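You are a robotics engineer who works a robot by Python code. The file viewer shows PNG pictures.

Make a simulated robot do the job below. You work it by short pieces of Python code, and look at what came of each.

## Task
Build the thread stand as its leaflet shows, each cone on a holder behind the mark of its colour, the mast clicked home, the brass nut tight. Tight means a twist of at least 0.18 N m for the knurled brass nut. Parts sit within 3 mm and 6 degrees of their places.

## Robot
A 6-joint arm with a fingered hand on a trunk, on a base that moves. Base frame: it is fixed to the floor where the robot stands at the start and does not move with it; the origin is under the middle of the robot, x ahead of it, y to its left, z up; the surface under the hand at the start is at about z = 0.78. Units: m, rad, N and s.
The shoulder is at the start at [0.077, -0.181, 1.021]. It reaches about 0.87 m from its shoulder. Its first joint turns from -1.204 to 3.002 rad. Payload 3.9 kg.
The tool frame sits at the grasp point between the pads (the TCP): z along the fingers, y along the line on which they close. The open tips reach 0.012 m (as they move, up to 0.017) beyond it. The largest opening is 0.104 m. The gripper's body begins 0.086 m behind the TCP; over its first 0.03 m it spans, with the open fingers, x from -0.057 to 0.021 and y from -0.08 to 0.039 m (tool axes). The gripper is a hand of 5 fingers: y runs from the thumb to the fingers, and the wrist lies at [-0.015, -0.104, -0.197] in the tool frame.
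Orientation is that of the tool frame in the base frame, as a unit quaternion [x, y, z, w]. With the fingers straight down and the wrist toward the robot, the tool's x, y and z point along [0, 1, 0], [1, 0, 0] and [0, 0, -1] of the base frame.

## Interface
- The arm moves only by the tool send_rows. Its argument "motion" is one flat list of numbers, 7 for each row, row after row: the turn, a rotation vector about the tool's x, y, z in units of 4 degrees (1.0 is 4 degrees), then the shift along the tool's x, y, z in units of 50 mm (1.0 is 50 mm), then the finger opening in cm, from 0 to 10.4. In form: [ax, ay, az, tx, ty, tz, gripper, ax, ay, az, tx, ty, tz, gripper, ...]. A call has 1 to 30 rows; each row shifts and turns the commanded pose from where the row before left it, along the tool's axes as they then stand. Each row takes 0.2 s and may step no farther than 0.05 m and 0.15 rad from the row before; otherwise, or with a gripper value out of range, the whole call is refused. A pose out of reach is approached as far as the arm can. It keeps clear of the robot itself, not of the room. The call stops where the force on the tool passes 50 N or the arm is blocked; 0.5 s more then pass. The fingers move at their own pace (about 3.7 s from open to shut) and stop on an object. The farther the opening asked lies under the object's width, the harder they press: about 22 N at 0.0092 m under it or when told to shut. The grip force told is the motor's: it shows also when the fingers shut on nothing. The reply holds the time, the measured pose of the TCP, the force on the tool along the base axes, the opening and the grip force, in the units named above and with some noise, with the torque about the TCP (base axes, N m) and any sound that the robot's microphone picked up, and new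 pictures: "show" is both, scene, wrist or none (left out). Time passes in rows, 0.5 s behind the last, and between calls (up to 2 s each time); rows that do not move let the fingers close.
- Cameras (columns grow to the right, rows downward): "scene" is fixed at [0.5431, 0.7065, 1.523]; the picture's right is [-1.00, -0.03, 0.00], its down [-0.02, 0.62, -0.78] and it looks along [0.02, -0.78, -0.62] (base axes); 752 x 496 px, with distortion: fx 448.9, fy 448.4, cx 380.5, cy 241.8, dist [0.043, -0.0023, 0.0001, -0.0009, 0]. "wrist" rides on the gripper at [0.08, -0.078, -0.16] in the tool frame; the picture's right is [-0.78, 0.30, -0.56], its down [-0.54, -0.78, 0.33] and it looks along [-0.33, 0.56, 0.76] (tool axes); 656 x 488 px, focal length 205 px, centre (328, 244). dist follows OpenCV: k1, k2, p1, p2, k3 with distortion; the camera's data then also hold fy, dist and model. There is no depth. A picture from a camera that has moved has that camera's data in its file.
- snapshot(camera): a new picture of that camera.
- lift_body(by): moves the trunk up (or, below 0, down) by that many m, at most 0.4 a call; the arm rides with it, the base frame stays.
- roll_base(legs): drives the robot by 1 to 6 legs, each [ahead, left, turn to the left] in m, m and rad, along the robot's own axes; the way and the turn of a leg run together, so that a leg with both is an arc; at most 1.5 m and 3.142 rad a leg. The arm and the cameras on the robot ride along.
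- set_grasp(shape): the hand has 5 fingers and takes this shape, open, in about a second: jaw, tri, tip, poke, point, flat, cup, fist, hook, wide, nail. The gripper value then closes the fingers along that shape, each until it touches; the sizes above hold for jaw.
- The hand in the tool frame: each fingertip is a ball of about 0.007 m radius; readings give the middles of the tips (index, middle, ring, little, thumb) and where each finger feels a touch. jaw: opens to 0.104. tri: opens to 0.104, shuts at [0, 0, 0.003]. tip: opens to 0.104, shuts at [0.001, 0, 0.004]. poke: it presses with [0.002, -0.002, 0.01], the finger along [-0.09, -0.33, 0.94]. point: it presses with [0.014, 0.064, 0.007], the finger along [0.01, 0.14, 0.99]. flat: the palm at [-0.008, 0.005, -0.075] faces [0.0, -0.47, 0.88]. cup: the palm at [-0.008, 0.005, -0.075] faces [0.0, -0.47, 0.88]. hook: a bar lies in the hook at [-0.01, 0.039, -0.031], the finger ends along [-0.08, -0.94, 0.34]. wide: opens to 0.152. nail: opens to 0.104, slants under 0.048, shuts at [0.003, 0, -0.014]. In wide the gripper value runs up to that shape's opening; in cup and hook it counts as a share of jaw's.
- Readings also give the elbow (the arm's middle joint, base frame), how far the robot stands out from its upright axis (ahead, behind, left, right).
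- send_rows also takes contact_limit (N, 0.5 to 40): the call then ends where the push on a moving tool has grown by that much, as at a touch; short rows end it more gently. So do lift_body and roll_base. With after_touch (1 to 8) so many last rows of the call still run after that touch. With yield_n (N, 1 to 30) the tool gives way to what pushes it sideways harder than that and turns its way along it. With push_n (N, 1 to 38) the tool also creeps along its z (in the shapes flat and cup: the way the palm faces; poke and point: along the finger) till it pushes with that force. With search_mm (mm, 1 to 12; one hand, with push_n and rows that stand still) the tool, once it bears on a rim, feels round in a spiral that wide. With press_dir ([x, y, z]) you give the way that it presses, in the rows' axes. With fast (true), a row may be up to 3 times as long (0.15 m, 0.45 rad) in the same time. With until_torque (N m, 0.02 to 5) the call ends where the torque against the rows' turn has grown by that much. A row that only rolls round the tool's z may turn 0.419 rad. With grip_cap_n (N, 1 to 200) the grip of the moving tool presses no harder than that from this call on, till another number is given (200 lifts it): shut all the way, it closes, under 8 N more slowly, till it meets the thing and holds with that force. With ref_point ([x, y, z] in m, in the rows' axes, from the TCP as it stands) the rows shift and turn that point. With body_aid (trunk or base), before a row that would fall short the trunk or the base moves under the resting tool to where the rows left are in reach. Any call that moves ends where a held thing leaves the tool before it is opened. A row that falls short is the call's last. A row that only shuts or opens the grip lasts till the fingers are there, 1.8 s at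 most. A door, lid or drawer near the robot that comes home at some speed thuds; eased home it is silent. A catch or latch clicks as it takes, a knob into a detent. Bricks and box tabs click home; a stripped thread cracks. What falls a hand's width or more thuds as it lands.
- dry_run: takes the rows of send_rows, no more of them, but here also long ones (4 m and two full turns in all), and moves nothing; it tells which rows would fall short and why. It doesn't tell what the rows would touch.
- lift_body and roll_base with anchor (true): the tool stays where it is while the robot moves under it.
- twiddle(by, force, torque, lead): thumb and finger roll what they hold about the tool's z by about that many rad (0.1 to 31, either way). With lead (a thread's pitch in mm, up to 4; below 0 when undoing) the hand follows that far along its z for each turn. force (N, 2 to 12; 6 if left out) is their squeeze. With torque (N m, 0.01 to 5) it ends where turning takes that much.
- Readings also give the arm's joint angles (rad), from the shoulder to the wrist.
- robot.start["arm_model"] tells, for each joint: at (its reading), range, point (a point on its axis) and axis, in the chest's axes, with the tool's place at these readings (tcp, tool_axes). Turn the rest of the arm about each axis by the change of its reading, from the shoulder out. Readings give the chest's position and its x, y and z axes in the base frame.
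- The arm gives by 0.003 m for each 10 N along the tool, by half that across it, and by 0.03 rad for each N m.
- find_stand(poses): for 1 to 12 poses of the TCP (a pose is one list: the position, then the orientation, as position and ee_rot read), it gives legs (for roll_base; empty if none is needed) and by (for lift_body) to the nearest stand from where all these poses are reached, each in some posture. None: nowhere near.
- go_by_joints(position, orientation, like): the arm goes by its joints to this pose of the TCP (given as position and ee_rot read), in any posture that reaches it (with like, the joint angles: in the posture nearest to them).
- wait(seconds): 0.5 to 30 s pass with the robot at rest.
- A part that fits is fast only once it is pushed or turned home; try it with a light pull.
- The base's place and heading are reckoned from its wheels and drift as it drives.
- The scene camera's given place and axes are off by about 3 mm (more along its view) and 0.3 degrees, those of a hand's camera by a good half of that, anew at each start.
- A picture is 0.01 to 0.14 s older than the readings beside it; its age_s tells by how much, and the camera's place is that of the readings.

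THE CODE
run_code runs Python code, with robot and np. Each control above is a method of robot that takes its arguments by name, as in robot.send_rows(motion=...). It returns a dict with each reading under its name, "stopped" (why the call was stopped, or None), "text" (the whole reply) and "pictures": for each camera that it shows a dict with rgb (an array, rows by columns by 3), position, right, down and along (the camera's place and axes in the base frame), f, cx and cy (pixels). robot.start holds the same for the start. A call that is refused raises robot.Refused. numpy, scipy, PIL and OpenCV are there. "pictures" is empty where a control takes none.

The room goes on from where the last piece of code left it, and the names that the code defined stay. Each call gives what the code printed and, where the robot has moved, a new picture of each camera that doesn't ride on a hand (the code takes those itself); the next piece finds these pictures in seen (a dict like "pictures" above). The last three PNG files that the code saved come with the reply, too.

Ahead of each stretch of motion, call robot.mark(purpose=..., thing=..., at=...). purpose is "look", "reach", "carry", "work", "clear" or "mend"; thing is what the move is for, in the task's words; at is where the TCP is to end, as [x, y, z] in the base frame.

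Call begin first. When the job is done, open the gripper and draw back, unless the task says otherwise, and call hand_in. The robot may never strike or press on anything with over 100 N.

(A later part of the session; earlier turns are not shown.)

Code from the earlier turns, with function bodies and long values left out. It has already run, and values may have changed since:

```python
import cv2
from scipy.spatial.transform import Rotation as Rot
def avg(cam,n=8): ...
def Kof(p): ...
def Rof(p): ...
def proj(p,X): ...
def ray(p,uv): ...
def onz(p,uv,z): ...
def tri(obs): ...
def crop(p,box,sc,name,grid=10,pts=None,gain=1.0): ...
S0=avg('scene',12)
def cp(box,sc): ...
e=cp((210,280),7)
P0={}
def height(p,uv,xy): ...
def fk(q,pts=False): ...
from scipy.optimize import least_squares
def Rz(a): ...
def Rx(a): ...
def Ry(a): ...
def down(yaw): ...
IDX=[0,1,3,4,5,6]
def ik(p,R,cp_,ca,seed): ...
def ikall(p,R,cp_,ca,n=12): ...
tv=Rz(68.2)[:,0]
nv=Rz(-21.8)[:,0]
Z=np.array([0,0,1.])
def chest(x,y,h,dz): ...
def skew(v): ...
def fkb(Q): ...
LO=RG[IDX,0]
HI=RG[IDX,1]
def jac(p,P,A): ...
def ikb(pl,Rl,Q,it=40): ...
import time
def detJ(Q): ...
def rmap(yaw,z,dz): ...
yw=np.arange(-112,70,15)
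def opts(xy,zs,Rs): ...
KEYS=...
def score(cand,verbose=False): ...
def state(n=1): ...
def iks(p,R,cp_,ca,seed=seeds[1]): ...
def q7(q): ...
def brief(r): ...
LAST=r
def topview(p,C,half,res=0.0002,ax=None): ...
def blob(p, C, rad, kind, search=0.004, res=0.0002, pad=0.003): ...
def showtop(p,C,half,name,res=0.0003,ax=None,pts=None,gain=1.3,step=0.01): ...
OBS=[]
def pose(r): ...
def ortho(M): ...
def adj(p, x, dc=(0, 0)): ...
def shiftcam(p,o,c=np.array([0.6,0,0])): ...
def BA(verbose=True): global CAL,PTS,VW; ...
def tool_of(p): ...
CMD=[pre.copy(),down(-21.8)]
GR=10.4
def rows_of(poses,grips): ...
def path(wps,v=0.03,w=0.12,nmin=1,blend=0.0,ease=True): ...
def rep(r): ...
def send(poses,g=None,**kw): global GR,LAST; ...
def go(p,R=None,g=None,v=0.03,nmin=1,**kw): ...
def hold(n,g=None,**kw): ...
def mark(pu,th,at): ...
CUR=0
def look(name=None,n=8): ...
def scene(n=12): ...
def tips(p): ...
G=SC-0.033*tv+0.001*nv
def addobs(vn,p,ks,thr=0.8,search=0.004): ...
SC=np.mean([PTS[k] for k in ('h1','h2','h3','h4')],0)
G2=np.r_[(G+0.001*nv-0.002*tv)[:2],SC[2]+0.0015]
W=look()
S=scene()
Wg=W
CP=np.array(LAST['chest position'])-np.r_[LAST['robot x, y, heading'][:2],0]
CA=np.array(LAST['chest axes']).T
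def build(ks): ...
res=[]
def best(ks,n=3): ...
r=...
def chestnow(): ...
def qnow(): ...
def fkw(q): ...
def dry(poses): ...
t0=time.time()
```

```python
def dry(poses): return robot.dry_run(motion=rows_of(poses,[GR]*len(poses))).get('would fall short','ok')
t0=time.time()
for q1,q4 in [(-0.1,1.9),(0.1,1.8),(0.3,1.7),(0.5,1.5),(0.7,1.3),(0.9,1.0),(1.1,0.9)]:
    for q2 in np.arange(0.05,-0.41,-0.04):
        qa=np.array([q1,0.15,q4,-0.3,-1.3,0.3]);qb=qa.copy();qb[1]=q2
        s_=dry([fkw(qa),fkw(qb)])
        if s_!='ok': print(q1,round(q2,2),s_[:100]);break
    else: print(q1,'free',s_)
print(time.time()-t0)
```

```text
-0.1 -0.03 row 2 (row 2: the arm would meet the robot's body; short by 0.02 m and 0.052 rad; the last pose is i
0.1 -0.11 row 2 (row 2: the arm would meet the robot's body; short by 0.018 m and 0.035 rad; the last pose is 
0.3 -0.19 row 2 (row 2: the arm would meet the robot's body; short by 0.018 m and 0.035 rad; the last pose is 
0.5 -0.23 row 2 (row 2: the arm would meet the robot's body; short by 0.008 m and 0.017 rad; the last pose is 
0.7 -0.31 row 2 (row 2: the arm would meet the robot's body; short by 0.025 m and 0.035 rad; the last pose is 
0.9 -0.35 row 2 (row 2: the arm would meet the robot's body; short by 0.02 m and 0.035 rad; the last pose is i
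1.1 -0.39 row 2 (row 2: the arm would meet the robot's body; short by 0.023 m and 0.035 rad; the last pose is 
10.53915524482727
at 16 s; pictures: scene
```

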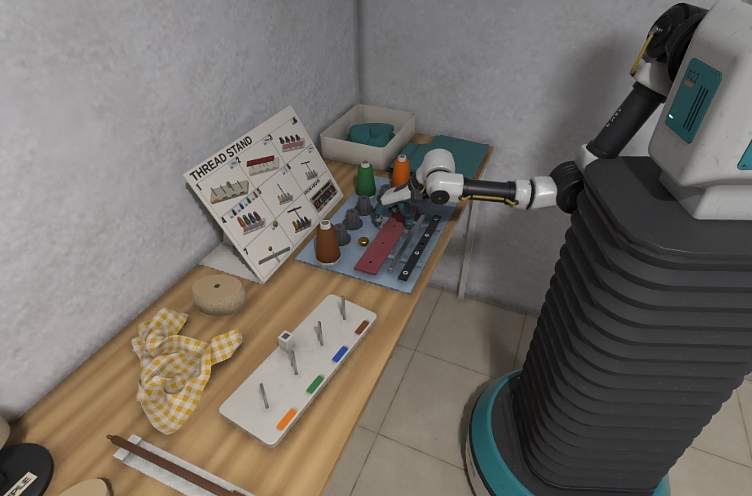

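```python
def margin(Q,en,sv):
    lim=np.interp(Q[:,0],[-0.5,-0.1,0.1,0.3,0.5,0.7,0.9,1.1,1.4],[0.1,0,-0.075,-0.155,-0.213,-0.275,-0.315,-0.355,-0.4])
    jm=np.minimum(Q-LO,HI-Q);jm[:,1]=np.minimum((Q[:,1]-lim)*2,HI[1]-Q[:,1])
    return np.where(en<1e-3,np.minimum(jm.min(1),sv*6),-0.3-en*5)
def score(cand,ks=None,verbose=False):
    ks,ap,aR=build(ks or list(KEYS))
    cp_,ca=chest(*cand);pl=(ap-cp_)@ca;Rl=ca.T@aR
    Q,en,sv,P=ikb(pl,Rl,np.tile([0.5,0.2,1.5,0.1,-1.2,0.2],(len(pl),1)),20);m=margin(Q,en,sv)
    i=0;out={}
    for k in ks:
        v=KEYS[k];mm=m[i:i+2*len(v)].reshape(-1,2).min(1);j=mm.argmax();out[k]=mm[j]
        if verbose: print(k,' '.join('%d'%(100*x) if x>0 else '.' for x in mm),Q[i+2*j].round(2),Q[i+2*j+1].round(2))
        i+=2*len(v)
    return out
from scipy.optimize import minimize
def opt(ks,starts=((0.1,0.3,5),(0.2,0.4,-10)),dz=0,hmax=25,verbose=True):
    def f(x): return -min(score((x[0],x[1],x[2]*100,dz),ks).values())+10*max(0,np.dot([x[0],x[1],0],nv)-0.11)+max(0,x[2]*100-hmax)*.05
    bs=min([minimize(f,x0,method='Nelder-Mead',options=dict(maxfev=120,initial_simplex=np.r_[[x0],x0+0.05*np.eye(3)])) for x0 in np.array(starts)*[1,1,.01]],key=lambda s:s.fun)
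    c_=(bs.x[0],bs.x[1],bs.x[2]*100,dz);print(ks,np.round(c_,3),round(-bs.fun,2))
    if verbose: score(c_,ks,True)
    return c_
print(yw)
opt(['stripP','ho1','ho2','ho3','ho4','pin1','pin2','pin3','pin4']);opt(['stripP','ho1','ho2','pin3','pin4']);opt(['stripP','ho1','ho2','ho3','pin2','pin3','pin4']);opt(['ho3','ho4','pin1','pin2','brown','blue']);opt(['orange','pin4','green','pin3'])
```

```text
[-112  -97  -82  -67  -52  -37  -22   -7    8   23   38   53   68]
['stripP', 'ho1', 'ho2', 'ho3', 'ho4', 'pin1', 'pin2', 'pin3', 'pin4'] [ 0.068  0.252 12.792  0.   ] 0.21
stripP 20 [ 0.44 -0.08  1.1  -0.57 -1.09  0.9 ] [ 0.48 -0.1   1.38 -0.53 -1.37  0.74]
ho1 . . 18 33 41 43 39 32 23 . . . . [ 0.4   0.6   0.97  0.15 -0.91  0.7 ] [ 0.36  0.74  1.31  0.28 -1.23  0.73]
ho2 . . 15 29 35 35 29 22 . . . . . [ 0.41  0.66  0.84  0.11 -0.92  0.91] [ 0.33  0.83  1.22  0.27 -1.24  0.94]
ho3 . . . 17 23 21 13 . . . . . . [ 0.44  0.76  0.67  0.26 -0.79  0.77] [ 0.25  0.97  1.13  0.45 -1.1   0.89]
ho4 . . 10 21 15 10 4 . . . . . . [ 0.32  0.85  0.66  0.28 -0.82  1.02] [-0.01  1.14  1.15  0.57 -1.08  1.21]
pin1 . . 7 18 27 33 38 41 45 47 48 44 33 [ 0.26  0.37  1.53  0.65 -1.21 -0.48] [ 0.36  0.49  1.82  0.74 -1.52 -0.25]
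pin2 . 4 14 23 19 19 24 32 44 46 44 38 30 [ 0.39  0.12  1.39  0.24 -1.14 -0.22] [ 0.5   0.15  1.68  0.26 -1.54 -0.13]
pin3 . . . . 11 11 14 21 30 42 51 40 24 [ 0.61  0.03  1.07  0.33 -1.1  -0.51] [ 0.69  0.04  1.4   0.3  -1.49 -0.39]
pin4 . . . . . . 8 12 20 31 22 . . [ 0.81 -0.12  0.67 -0.01 -0.83 -0.11] [ 0.83 -0.14  1.1  -0.03 -1.28 -0.11]
['stripP', 'ho1', 'ho2', 'pin3', 'pin4'] [ 0.058  0.251 16.195  0.   ] 0.34
stripP 34 [ 0.43 -0.02  1.12 -0.52 -1.11  0.93] [ 0.47 -0.03  1.4  -0.48 -1.39  0.77]
ho1 . . 18 32 40 40 36 30 22 . . . . [ 0.34  0.66  0.98  0.2  -0.9   0.75] [ 0.28  0.84  1.32  0.35 -1.2   0.81]
ho2 . . 14 28 34 30 26 20 . . . . . [ 0.35  0.72  0.85  0.17 -0.91  0.96] [ 0.23  0.92  1.23  0.36 -1.21  1.02]
pin3 . . . 2 25 25 28 33 42 54 51 40 24 [ 0.55  0.04  1.14  0.14 -1.04 -0.16] [ 0.64  0.05  1.45  0.13 -1.44 -0.11]
pin4 . . . . . . 16 26 34 33 24 . . [ 0.78 -0.1   0.67 -0.26 -0.82  0.31] [ 0.81 -0.12  1.09 -0.22 -1.26  0.2 ]
['stripP', 'ho1', 'ho2', 'ho3', 'pin2', 'pin3', 'pin4'] [ 0.056  0.222 17.552  0.   ] 0.28
stripP 28 [ 0.45 -0.05  1.08 -0.57 -1.12  0.98] [ 0.49 -0.06  1.37 -0.53 -1.39  0.81]
ho1 . . 26 38 43 41 37 33 29 18 . . . [ 0.37  0.59  0.99 -0.01 -1.07  1.08] [ 0.33  0.74  1.33  0.14 -1.38  1.06]
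ho2 . . 25 35 34 29 24 22 19 . . . . [ 0.38  0.66  0.86  0.   -1.1   1.27] [ 0.3   0.83  1.23  0.18 -1.42  1.26]
ho3 . . 18 28 23 17 13 15 . . . . . [ 0.34  0.77  0.77  0.14 -0.98  1.19] [ 0.16  1.    1.19  0.38 -1.28  1.27]
pin2 . . 11 21 27 27 31 39 48 48 46 42 34 [ 0.36  0.08  1.39 -0.02 -1.1   0.17] [ 0.49  0.1   1.68  0.   -1.52  0.15]
pin3 . . . . 22 21 24 29 37 49 51 41 25 [ 0.61  0.07  1.07  0.32 -1.08 -0.44] [ 0.69  0.08  1.4   0.3  -1.46 -0.33]
pin4 . . . . . . . 21 28 28 18 . . [ 0.84 -0.08  0.61 -0.03 -0.8  -0.04] [ 0.84 -0.1   1.07 -0.04 -1.26 -0.05]
['ho3', 'ho4', 'pin1', 'pin2', 'brown', 'blue'] [ 0.113  0.251 -2.966  0.   ] 0.28
ho3 . . . 20 27 26 18 . . . . . . [ 0.65  0.5   0.64  0.03 -0.81  0.63] [ 0.59  0.6   1.08  0.14 -1.18  0.62]
ho4 . . 14 26 28 23 11 . . . . . . [ 0.52  0.65  0.72  0.26 -0.79  0.53] [ 0.42  0.81  1.14  0.38 -1.12  0.61]
pin1 . . . . . . . . 7 24 29 21 13 [ 0.37  0.02  1.48  0.44 -1.35 -0.71] [ 0.5   0.03  1.76  0.44 -1.72 -0.54]
pin2 . . . . . . . . . . 13 27 20 [ 0.56 -0.09  1.19  0.44 -1.36 -0.95] [ 0.66 -0.12  1.5   0.42 -1.72 -0.77]
brown . 9 32 44 51 56 59 55 47 37 21 . . [ 0.54  0.23  1.16  0.04 -1.08  0.27] [ 0.63  0.27  1.41  0.08 -1.42  0.26]
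blue 27 20 . . . . . . 9 . . . . [ 0.34  0.75  0.97  0.06 -1.43  1.59] [ 0.31  0.94  1.29  0.24 -1.73  1.58]
['orange', 'pin4', 'green', 'pin3'] [0.135 0.233 5.994 0.   ] 0.2
orange 20 10 . . . . . . . . . . . [ 0.43  0.83  0.69  0.1  -1.31  1.59] [ 0.27  1.06  1.1   0.36 -1.64  1.63]
pin4 . . . . . . . . . . . 6 20 [ 0.88 -0.17  0.63  0.45 -1.16 -1.08] [ 0.86 -0.21  1.1   0.38 -1.57 -0.88]
green . . 17 25 25 21 14 . . . . . . [ 0.48  0.78  0.73  0.18 -0.95  0.92] [ 0.39  0.97  1.11  0.36 -1.28  0.95]
pin3 . . . . . . . . . . 6 21 26 [ 0.62 -0.07  1.11  0.5  -1.39 -1.06] [ 0.7  -0.09  1.43  0.49 -1.74 -0.86]
at 16 s; pictures: none, as the robot has not moved
```

```python
def holes_in(p,pred,search=0.005):
    return [blob(p,C,0.0035,'red',search) for C in pred]
hg=holes_in(Wg,[PTS[k] for k in('h1','h2','h3')]);print(hg)
tg,Rg=Wg['tool'];HT=np.array([(h[0]-tg)@Rg for h in hg]);print(HT)
mark('carry','felt strip',[0.68,0.131,0.81])
r=send(path([(CMD[0]+Z*0.11,CMD[1])],v=0.02));print(r['fingertips'])
W=look('W4');t_,R_=W['tool']
h2=holes_in(W,t_+HT@R_.T);print(h2);print(np.array([(h[0]-t_)@R_ for h in h2]))
addobs('W4',W,['e1','e2','e3','ho1','ho2'])
crop(W,(60,100,420,400),3,'a.png',pts=t_+HT@R_.T,grid=20,gain=1.3)
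S=scene();crop(S,(340,130,470,270),9,'c.png',pts=t_+HT@R_.T,gain=1.3)
```

```text
[(array([ 0.5887, -0.1254,  0.7988]), array([146.1547, 176.69  ]), np.float32(0.9834301)), (array([ 0.5595, -0.1991,  0.7987]), array([249.8805, 239.5041]), np.float32(0.93752426)), (array([ 0.53  , -0.2737,  0.7987]), array([325.9684, 285.3116]), np.float32(0.9712659))]
[[ 0.1529  0.0002  0.002 ]
 [ 0.0736  0.0001  0.0021]
 [-0.0066  0.0002  0.0022]]
t 17.9 pos [ 0.5313 -0.2674  0.9096] err mm [-0.8 -0.6 -0.6] mrad [-1.7 -1.1  3.4] {'stopped': None, 'force': [0.1, 0.8, -0.4], 'moment': [0.0, -0.02, 0.03], 'finger_gap': 0.0527, 'finger_force': 9.6, 'touch': [[0.0086, 0.029, 0.0038], [-0.0086, 0.0288, 0.0046], None, None, [-0.0001, -0.0291, 0.0028]], 'joint angles': [0.337, -0.005, 0.0, 1.679, -0.236, -1.398, 0.346], "joints allow a turn about the tool's z of": [1.745, -2.443]}
[[0.0079, 0.0343, 0.0046], [-0.0093, 0.0322, 0.0038], [-0.0248, -0.0049, -0.0648], [-0.0367, -0.005, -0.0703], [0.0, -0.0353, 0.0029]]
cam-tool minus cmd [ 1.9  1.6 -0.8] [-1.3 -2.3  3.4]
[(array([ 0.589 , -0.1231,  0.9073]), array([145.4652, 178.2996]), np.float32(0.5909136)), (array([ 0.5599, -0.1964,  0.9073]), array([249.1748, 240.7322]), np.float32(0.91735625)), (array([ 0.5317, -0.2714,  0.9073]), array([325.9684, 285.3116]), np.float32(0.9519917))]
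[[ 0.1524 -0.0011  0.002 ]
 [ 0.0735 -0.0012  0.0021]
 [-0.0066  0.0002  0.0022]]
W4 e1 [0.2 0.8] 0.88; W4 e2 [0.2 0.8] 0.95; W4 e3 [0.4 1. ] 0.97; W4 ho1 [0.2 1. ] 0.97; W4 ho2 [0.2 1. ] 0.97;
at 18 s; pictures: scene, a.png, c.png
```

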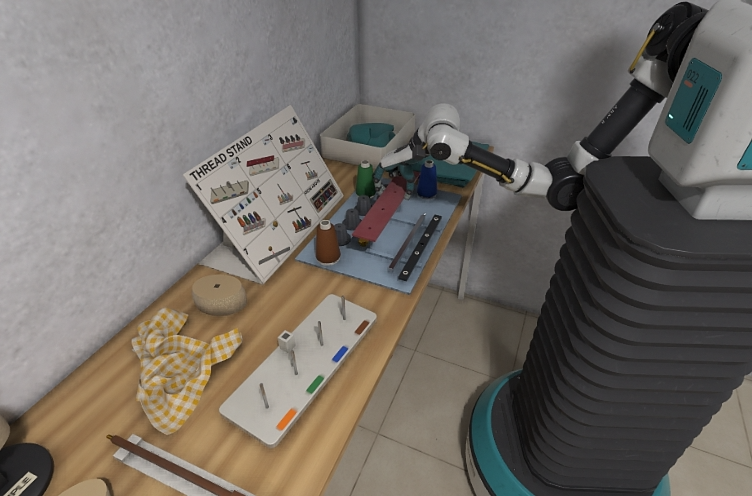

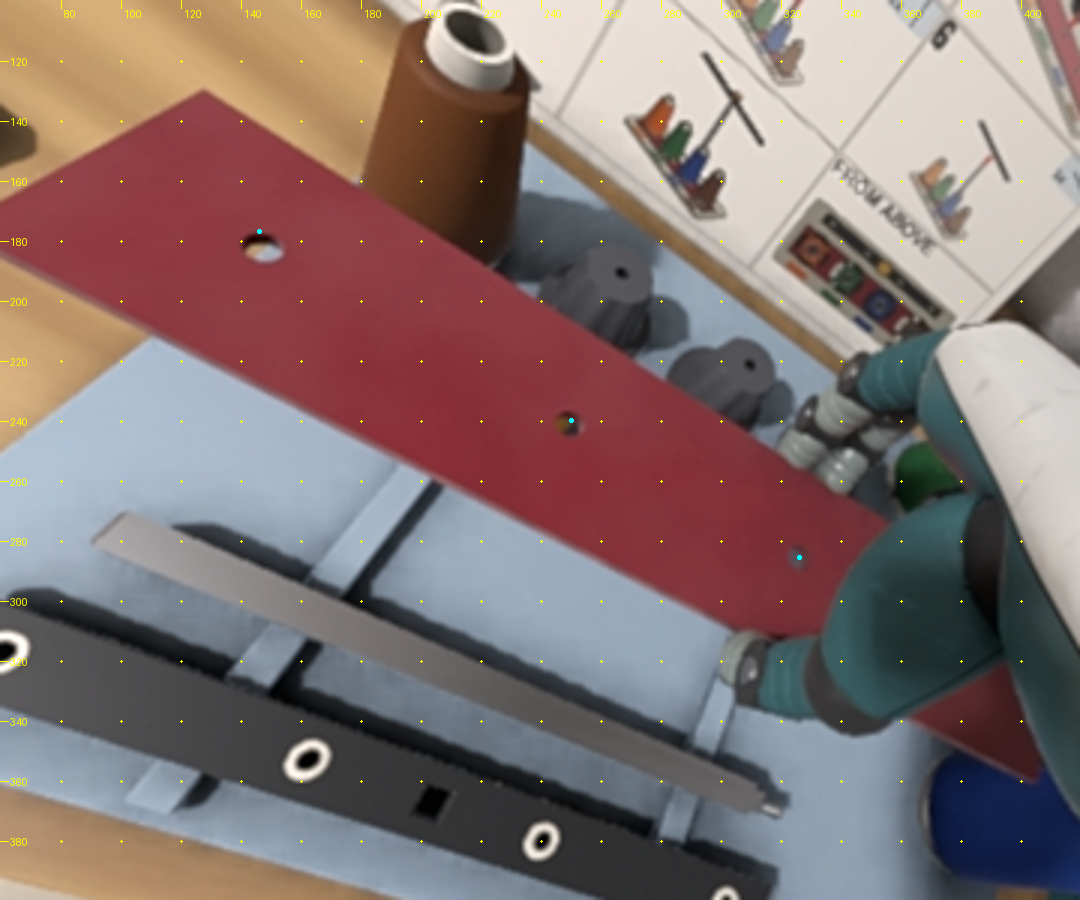

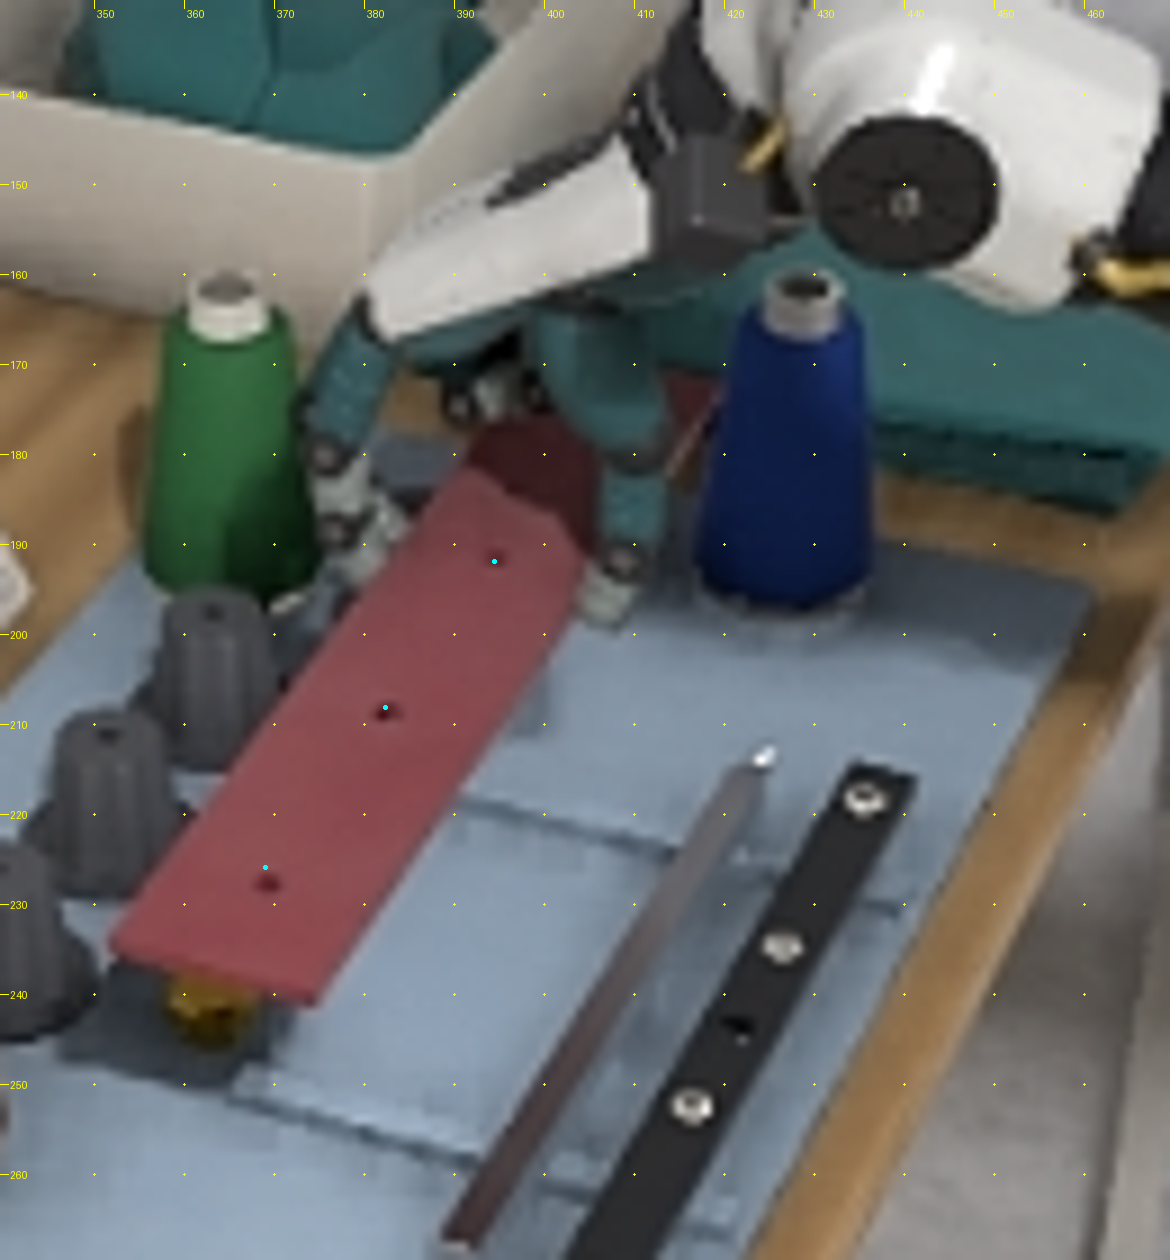

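```python
def drive(x,y,h,**kw):
    global LAST,CUR
    x0,y0,h0=LAST['robot x, y, heading'];th=np.radians(h)-h0
    d=Rz(-np.degrees(h0+th/2))@np.array([x-x0,y-y0,0])/np.sinc(th/2/np.pi)
    r=robot.roll_base(legs=[[float(d[0]),float(d[1]),float(th)]],**kw);LAST=r;CUR+=1
    x1,y1,h1=r['robot x, y, heading']
    if not kw.get('anchor'):
        R=Rz(np.degrees(h1-h0));CMD[:]=[R@(CMD[0]-[x0,y0,0])+[x1,y1,0],R@CMD[1]]
    print('base',x1,y1,np.degrees(h1));rep(r);return r
r=drive(0.068,0.252,12.8)
W=look('W5');crop(W,(0,0,656,488),2,'a.png',grid=20)
S=scene();crop(S,(210,220,420,455),5,'c.png',pts=tips(W))
```

```text
base 0.0698 0.2529 12.83425461093044
t 20.3 pos [0.6487 0.1162 0.9102] err mm [-0.6  5.1  0. ] mrad [ 1.3 -1.5  9.2] {'stopped': None, 'force': [-0.7, 0.0, 0.0], 'moment': [0.01, 0.03, -0.01], 'finger_gap': 0.0524, 'finger_force': 10.4, 'touch': [[0.0081, 0.0295, 0.0042], [-0.0085, 0.0284, 0.0042], None, None, [-0.0017, -0.0294, 0.0033]], 'joint angles': [0.339, -0.005, 0.0, 1.679, -0.232, -1.401, 0.346]}
cam-tool minus cmd [-0.8  6.1 -1. ] [ 2.9 -0.1  8.3]
at 20 s; pictures: scene, a.png, c.png
```

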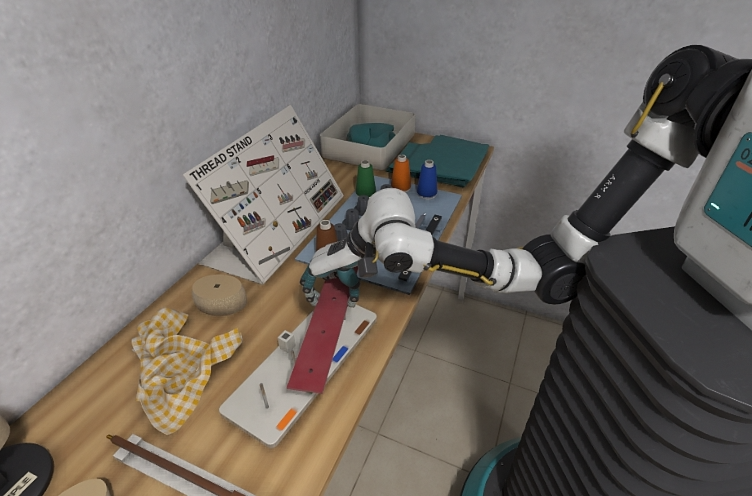

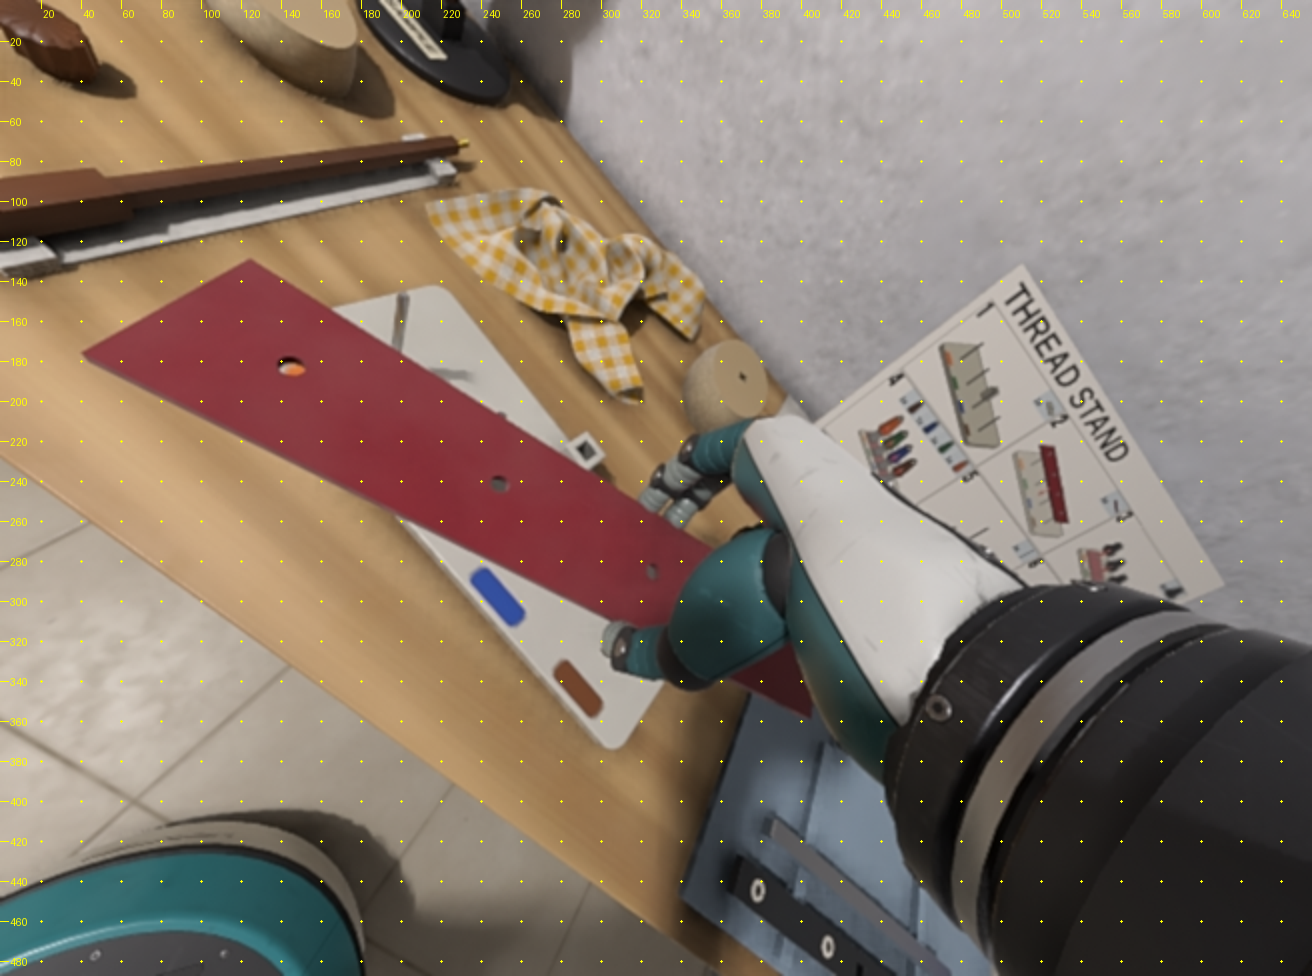

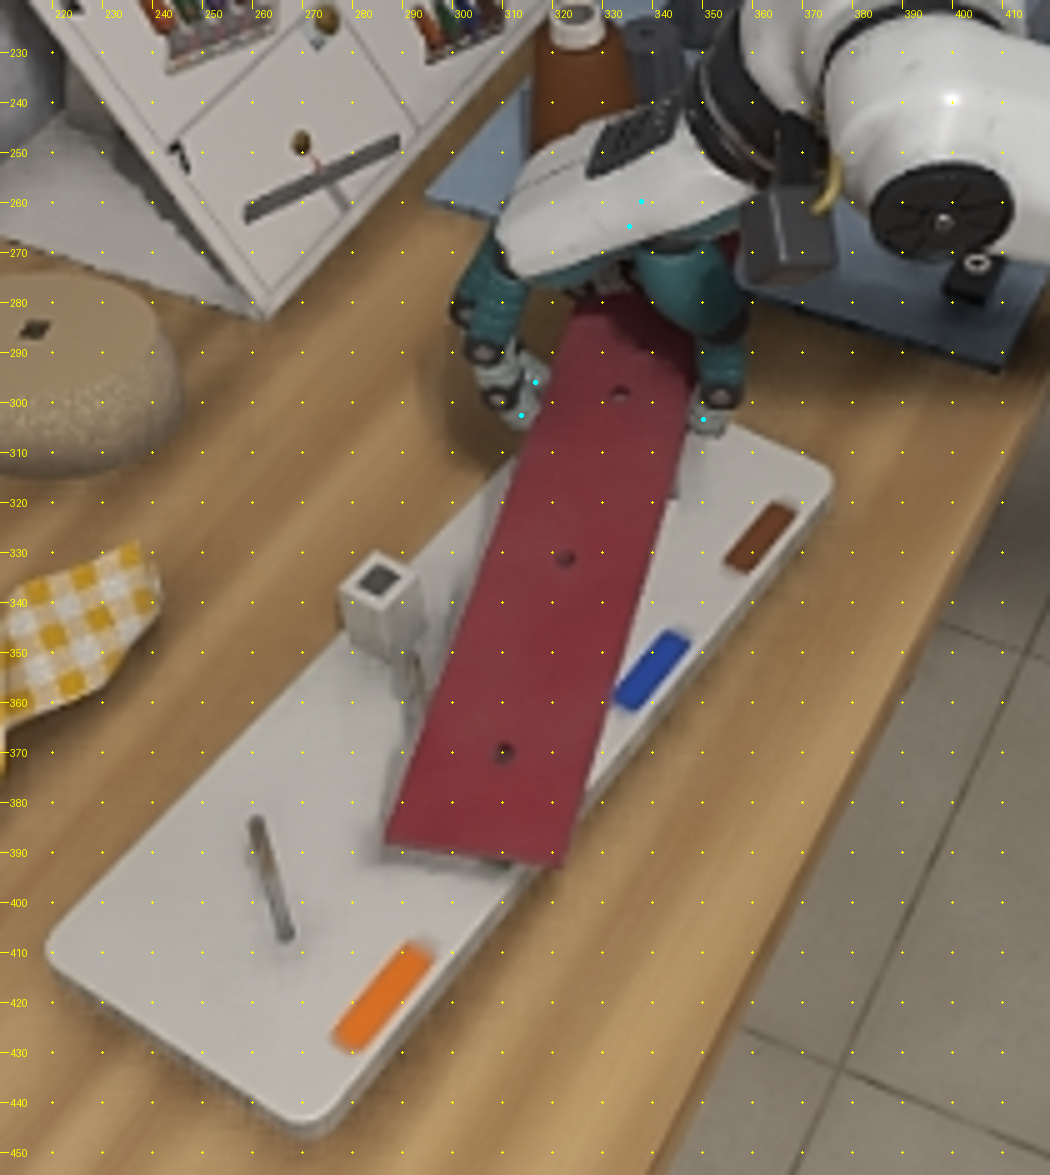

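```python
def resync(W):
    p,R=pose(LAST);t_,R_=W['tool'];CMD[:]=[(p+t_)/2,ortho(R+R_)]
resync(W);W5=W;S5=S
Sc0=adj(S0,CAL[6:12])
zb=0.794
PB=np.array([onz(Sc0,u,zb) for u in [e(940,273),e(783,454),e(604,657),e(401,890)]]);print(PB,np.linalg.norm(PB[3]-PB[0])/3)
BC=PB.mean(0);bu=(PB[3]-PB[0]);bu/=np.linalg.norm(bu);bn=np.cross(bu,Z);print(BC,np.degrees(np.arctan2(bu[1],bu[0])))
showtop(Sc0,BC,(0.18,0.09),'a.png',ax=(-bu,-bn),gain=1.1)
showtop(W5,BC,(0.18,0.09),'b.png',ax=(-bu,-bn),gain=1.1)
crop(W5,(180,135,320,245),9,'c.png',pts=np.r_[PB,PB+Z*0.068])
```

```text
[[0.6378 0.0597 0.794 ]
 [0.6769 0.1297 0.794 ]
 [0.7164 0.1991 0.794 ]
 [0.7556 0.2687 0.794 ]] 0.07996236806736808
[0.6967 0.1643 0.794 ] 60.593019719396686
at 20 s; pictures: a.png, b.png, c.png
```

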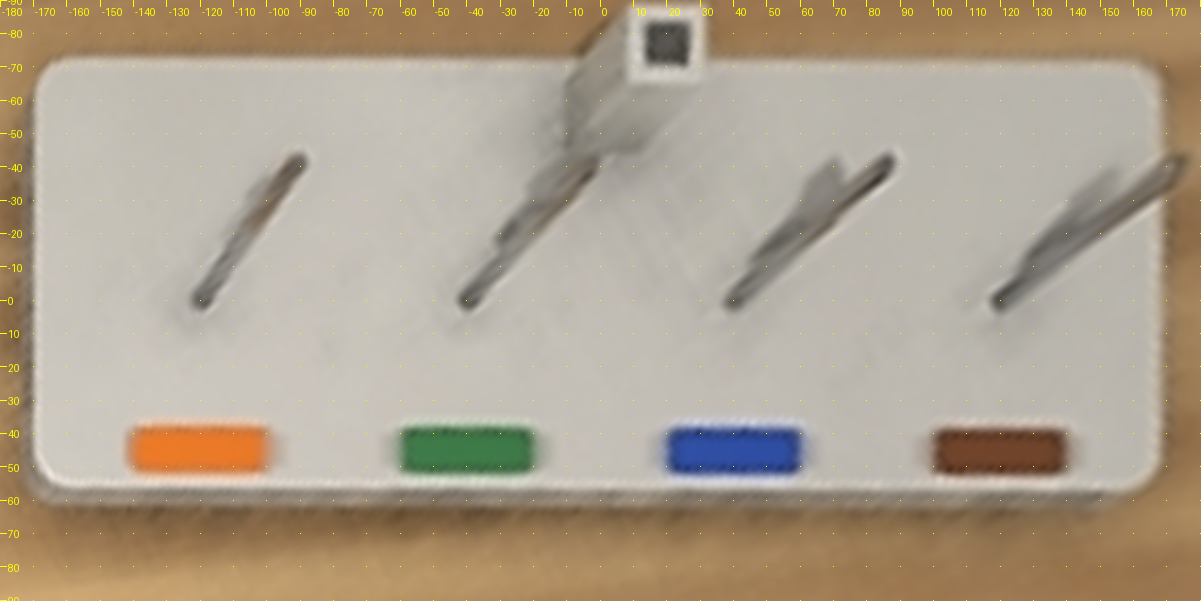

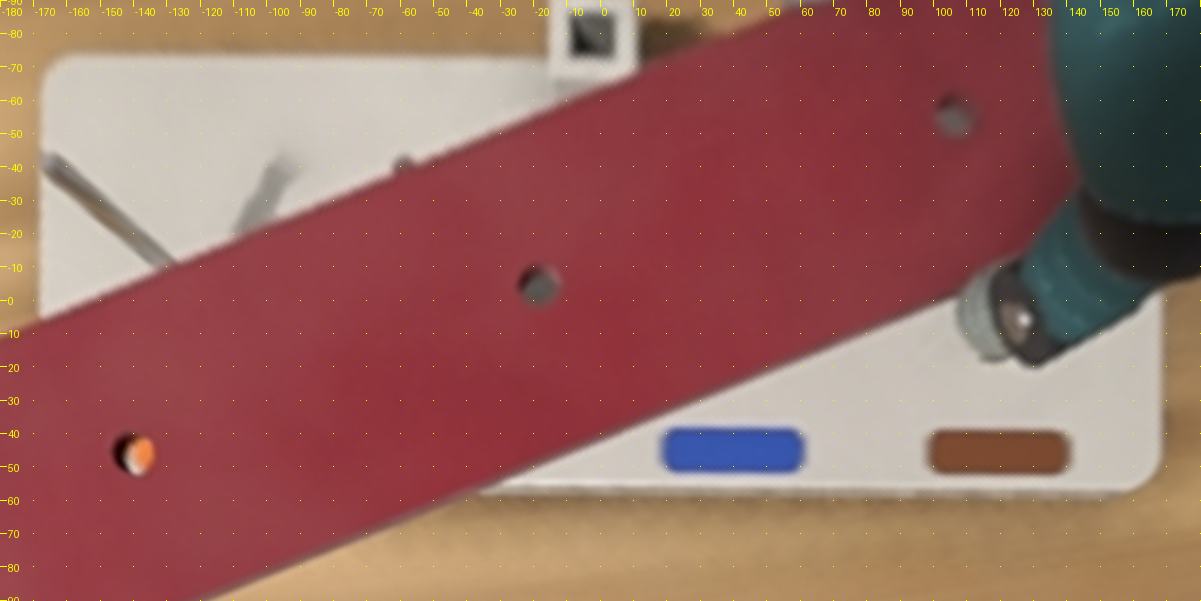

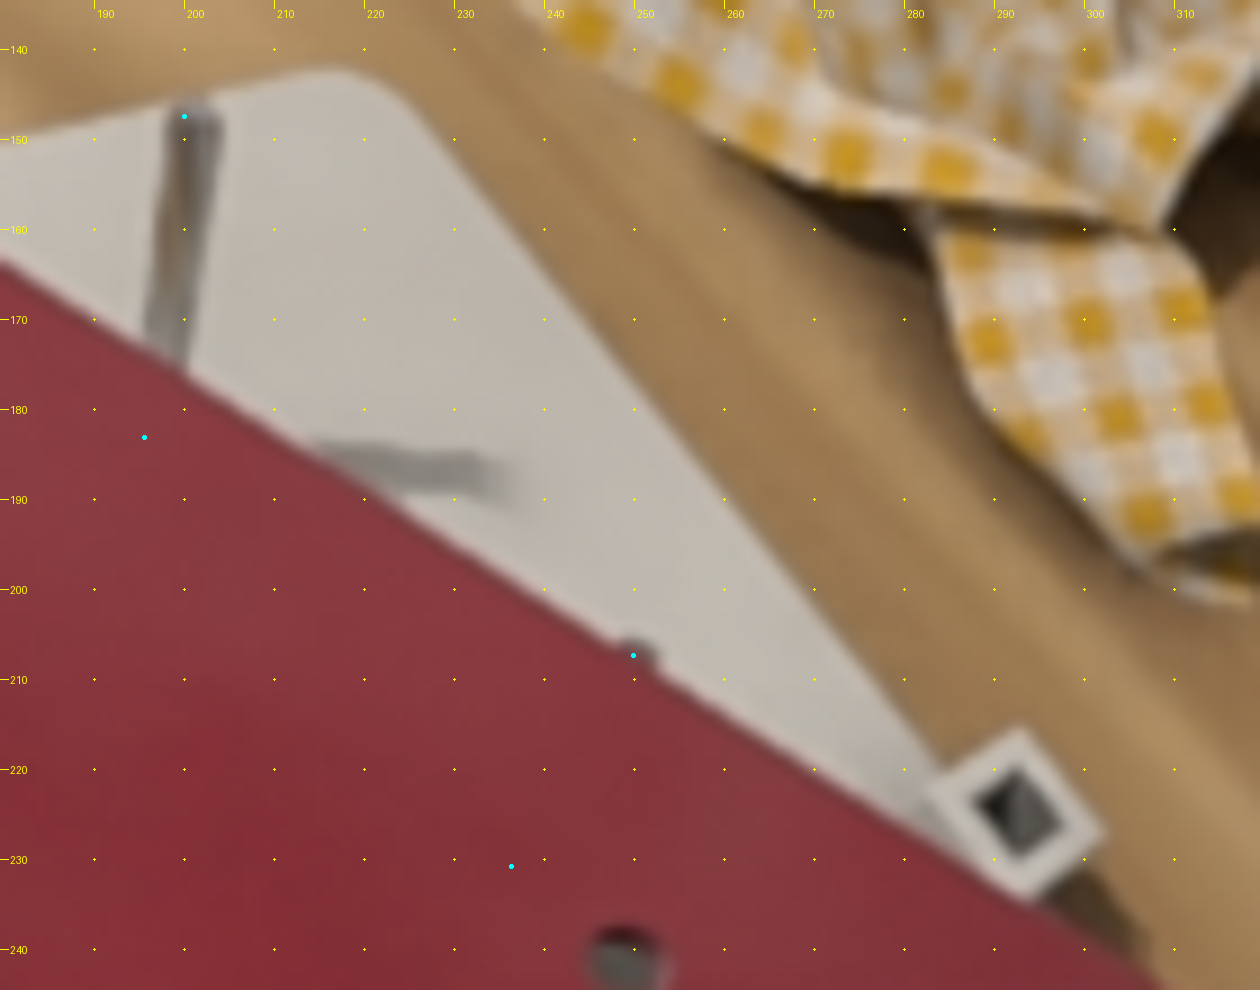

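```python
from scipy.ndimage import map_coordinates,gaussian_filter1d
def seg(a_,b_,n,tr=0.08):
    a_=np.array(a_,float);b_=np.array(b_,float);u=np.linspace(tr,1-tr,n)[:,None];return a_+u*(b_-a_),np.tile((b_-a_)/np.linalg.norm(b_-a_),(n,1))
def circ(c_,r_,n,a0=0,a1=360):
    a_=np.radians(np.linspace(a0,a1,n,endpoint=(a1-a0)<360));return np.array(c_)+r_*np.c_[np.cos(a_),np.sin(a_),0*a_],np.c_[-np.sin(a_),np.cos(a_),0*a_]
def cat(l): return np.concatenate([a_[0] for a_ in l]),np.concatenate([a_[1] for a_ in l])
def rect(x0,x1,y0,y1,z,nx,ny,tx=0.08,ty=0.15):
    return cat([seg((x0,y0,z),(x1,y0,z),nx,tx),seg((x1,y0,z),(x1,y1,z),ny,ty),seg((x1,y1,z),(x0,y1,z),nx,tx),seg((x0,y1,z),(x0,y0,z),ny,ty)])
def xf(E,p,R): return p+E[0]@R.T,E[1]@R.T
def findedges(cam,E,rng,ok=None,mode='lum'):
    uv=proj(cam,E[0]);t=proj(cam,E[0]+1e-4*E[1])-uv;t/=np.linalg.norm(t,axis=1,keepdims=True);n=np.c_[-t[:,1],t[:,0]]
    s=np.arange(-rng-2.5,rng+2.51,0.1);im=cam['rgb'].astype(np.float32);pr=0
    for k in(-.5,0,.5):
        U=(uv[:,None]+s[None,:,None]*n[:,None]+k*t[:,None]).astype(np.float32);pr=pr+cv2.remap(im,U[...,0],U[...,1],cv2.INTER_CUBIC)/3
    g=gaussian_filter1d(pr,5,axis=1,order=1)*10
    g=np.abs(g@[.3,.59,.11]) if mode=='lum' else np.linalg.norm(g,axis=2)/1.7
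    j=g[:,25:-25].argmax(1)+25;ii=np.arange(len(uv));h,w=im.shape[:2]
    good=(j>25)&(j<len(s)-26)&(g[ii,j]>2.5)&(uv[:,0]>4)&(uv[:,0]<w-4)&(uv[:,1]>4)&(uv[:,1]<h-4)
    if ok is not None: good&=ok(pr[ii,j-20],pr[ii,j+20])|ok(pr[ii,j+20],pr[ii,j-20])
    return uv+s[j][:,None]*n,n,good
def efit(model,x0,sig,rngs=(3,2,1.5,1.2),px=0.4,extra=None):
    x0=np.array(x0,float);sig=np.array(sig,float);x=x0.copy()
    for rg in rngs:
        M=model(x);F=[findedges(m[0],m[1],rg,*m[2:]) for m in M]
        def f(y):
            xx=x0+y*sig;out=[y]
            for m,(e_,n,g) in zip(model(xx),F):
                r_=((proj(m[0],m[1][0])-e_)*n).sum(1)[g]/px;out.append(np.sign(r_)*np.sqrt(np.log1p(r_**2)))
            if extra: out.append(extra(xx))
            return np.concatenate(out)
        s=least_squares(f,(x-x0)/sig+1e-3,diff_step=None);x=x0+s.x*sig
    sd=np.sqrt(np.diag(np.linalg.inv(s.jac.T@s.jac)))*sig
    print('edges',[(int(g.sum()),len(g),round(float(np.median(np.abs(((proj(m[0],m[1][0])-e_)*n).sum(1)[g]))),2) if g.any() else 0) for m,(e_,n,g) in zip(model(x),F)])
    return x,sd
def wmove(p,x):
    # world-axes shift and turn of a wrist view about its TCP
    q=dict(p);R=Rot.from_rotvec(x[3:6]).as_matrix();c_=p['tool'][0];q['position']=R@(p['position']-c_)+c_+x[:3]
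    for k in('right','down','along'):q[k]=R@p[k]
    q['tool']=(c_+x[:3],R@p['tool'][1]);return q
isred=lambda c:(c[:,0]>1.45*c[:,1])&(c[:,2]>0.9*c[:,1])&(c[:,0]>40)
iswhite=lambda c:(c.min(1)>0.8*c.max(1))&(c.mean(1)>90)
okred=lambda a_,b_:isred(a_)&(~isred(b_)|(b_[:,0]<0.8*a_[:,0]))
okwhite=lambda a_,b_:iswhite(a_)&~isred(b_)&(b_.mean(1)<0.88*a_.mean(1))&~((b_[:,1]>1.3*b_[:,0])&(b_[:,2]>0.9*b_[:,1])&(b_[:,2]<1.2*b_[:,1]))
def plateE(b):
    # b: x,y,z,yaw, halfL, yback, markY, markHL, markHW, sockY, sockH, sockHW, holeHW ; frame x along pins (to the left), y toward the robot
    R=Rz(np.degrees(b[3]));l=[seg((-b[4],b[5],0),(b[4],b[5],0),30),seg((b[4],b[5],0),(b[4],0.056,0),10,.15),seg((-b[4],b[5],0),(-b[4],0.056,0),10,.15)]
    for k in(-.12,-.04,.04,.12): l.append(rect(k-b[7],k+b[7],b[6]-b[8],b[6]+b[8],0.0003,10,5,.15,.3))
    l.append(rect(-b[12],b[12],b[9]-b[12],b[9]+b[12],b[10],5,5,.25,.25));l.append(rect(-b[11],b[11],b[9]-b[11],b[9]+b[11],b[10],5,5,.2,.2))
    return xf(cat(l),b[:3],R)
B0=np.r_[BC,np.radians(60.6),0.169,-0.072,0.045,0.0205,0.0068,-0.0545,0.035,0.011,0.0065]
def m1(x): E=plateE(x[:13]);return [(Sc0,E,okwhite),(wmove(W5,x[13:]),E,okwhite)]
x,sd=efit(m1,np.r_[B0,np.zeros(6)],[.003,.003,.001,.01]+[.002]*9+[.002,.002,.001,.002,.002,.006])
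BP=x[:13];print(BP,np.degrees(BP[3]),x[13:]*1000,sd*1000);W5c=wmove(W5,x[13:])
def stripE(p,R,dm):
    return xf(cat([rect(-dm[0],dm[0],-dm[1],dm[1],0,30,12,.03,.1)]+[circ((k,0,0),dm[2],20) for k in(-.04,.04,.12)]),p,R)
def fitstrip(Wc,S,prior,dm=(0.1535,0.0287,0.0036),rngs=(4,3,2,1.2)):
    t_,R_=Wc['tool']
    def ps(x): return t_+R_@x[:3],R_@Rot.from_rotvec(x[3:6]).as_matrix()
    def m(x):
        p,R=ps(x);return [(Wc,stripE(p,R,x[6:9]),okred,'rgb'),(S,stripE(p,R,x[9:12]),okred)]
    x,sd=efit(m,np.r_[prior,dm,dm],[.003]*3+[.03]*3+[.001]*6,rngs);print(x,sd[:6]*1000);return x,ps(x)
xs,(sp,sR)=fitstrip(W5c,S5,[0.0334,0,0.003,0,-0.03,0])
crop(W5c,(30,110,430,380),3,'a.png',pts=np.r_[stripE(sp,sR,xs[6:9])[0],plateE(BP)[0]],grid=0)
crop(S5,(210,270,390,455),6,'c.png',pts=np.r_[stripE(sp,sR,xs[9:12])[0],plateE(BP)[0]],grid=0)
```

```text
edges [(181, 210, 0.1), (120, 210, 0.1)]
[ 0.697   0.1651  0.7936  1.0544  0.169  -0.0727  0.0451  0.0215  0.0069 -0.0538  0.0358  0.0113  0.0059] 60.41048812591025 [0.1817 0.8521 0.3558 0.2213 0.0114 3.8703] [0.9513 0.7066 0.6554 0.941  0.2071 1.0938 1.0869 0.1123 0.0629 1.1121 0.4911 0.1484 0.132  0.2723 0.4625 0.5403 1.5485 1.719  1.5342]
edges [(97, 144, 0.11), (91, 144, 0.19)]
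[ 0.0332 -0.0011  0.0025  0.0092 -0.0284 -0.0139  0.1536  0.0293  0.0031  0.157   0.0293  0.0034] [0.117  0.1345 0.2622 6.1773 1.6267 0.9997]
at 20 s; pictures: a.png, c.png
```

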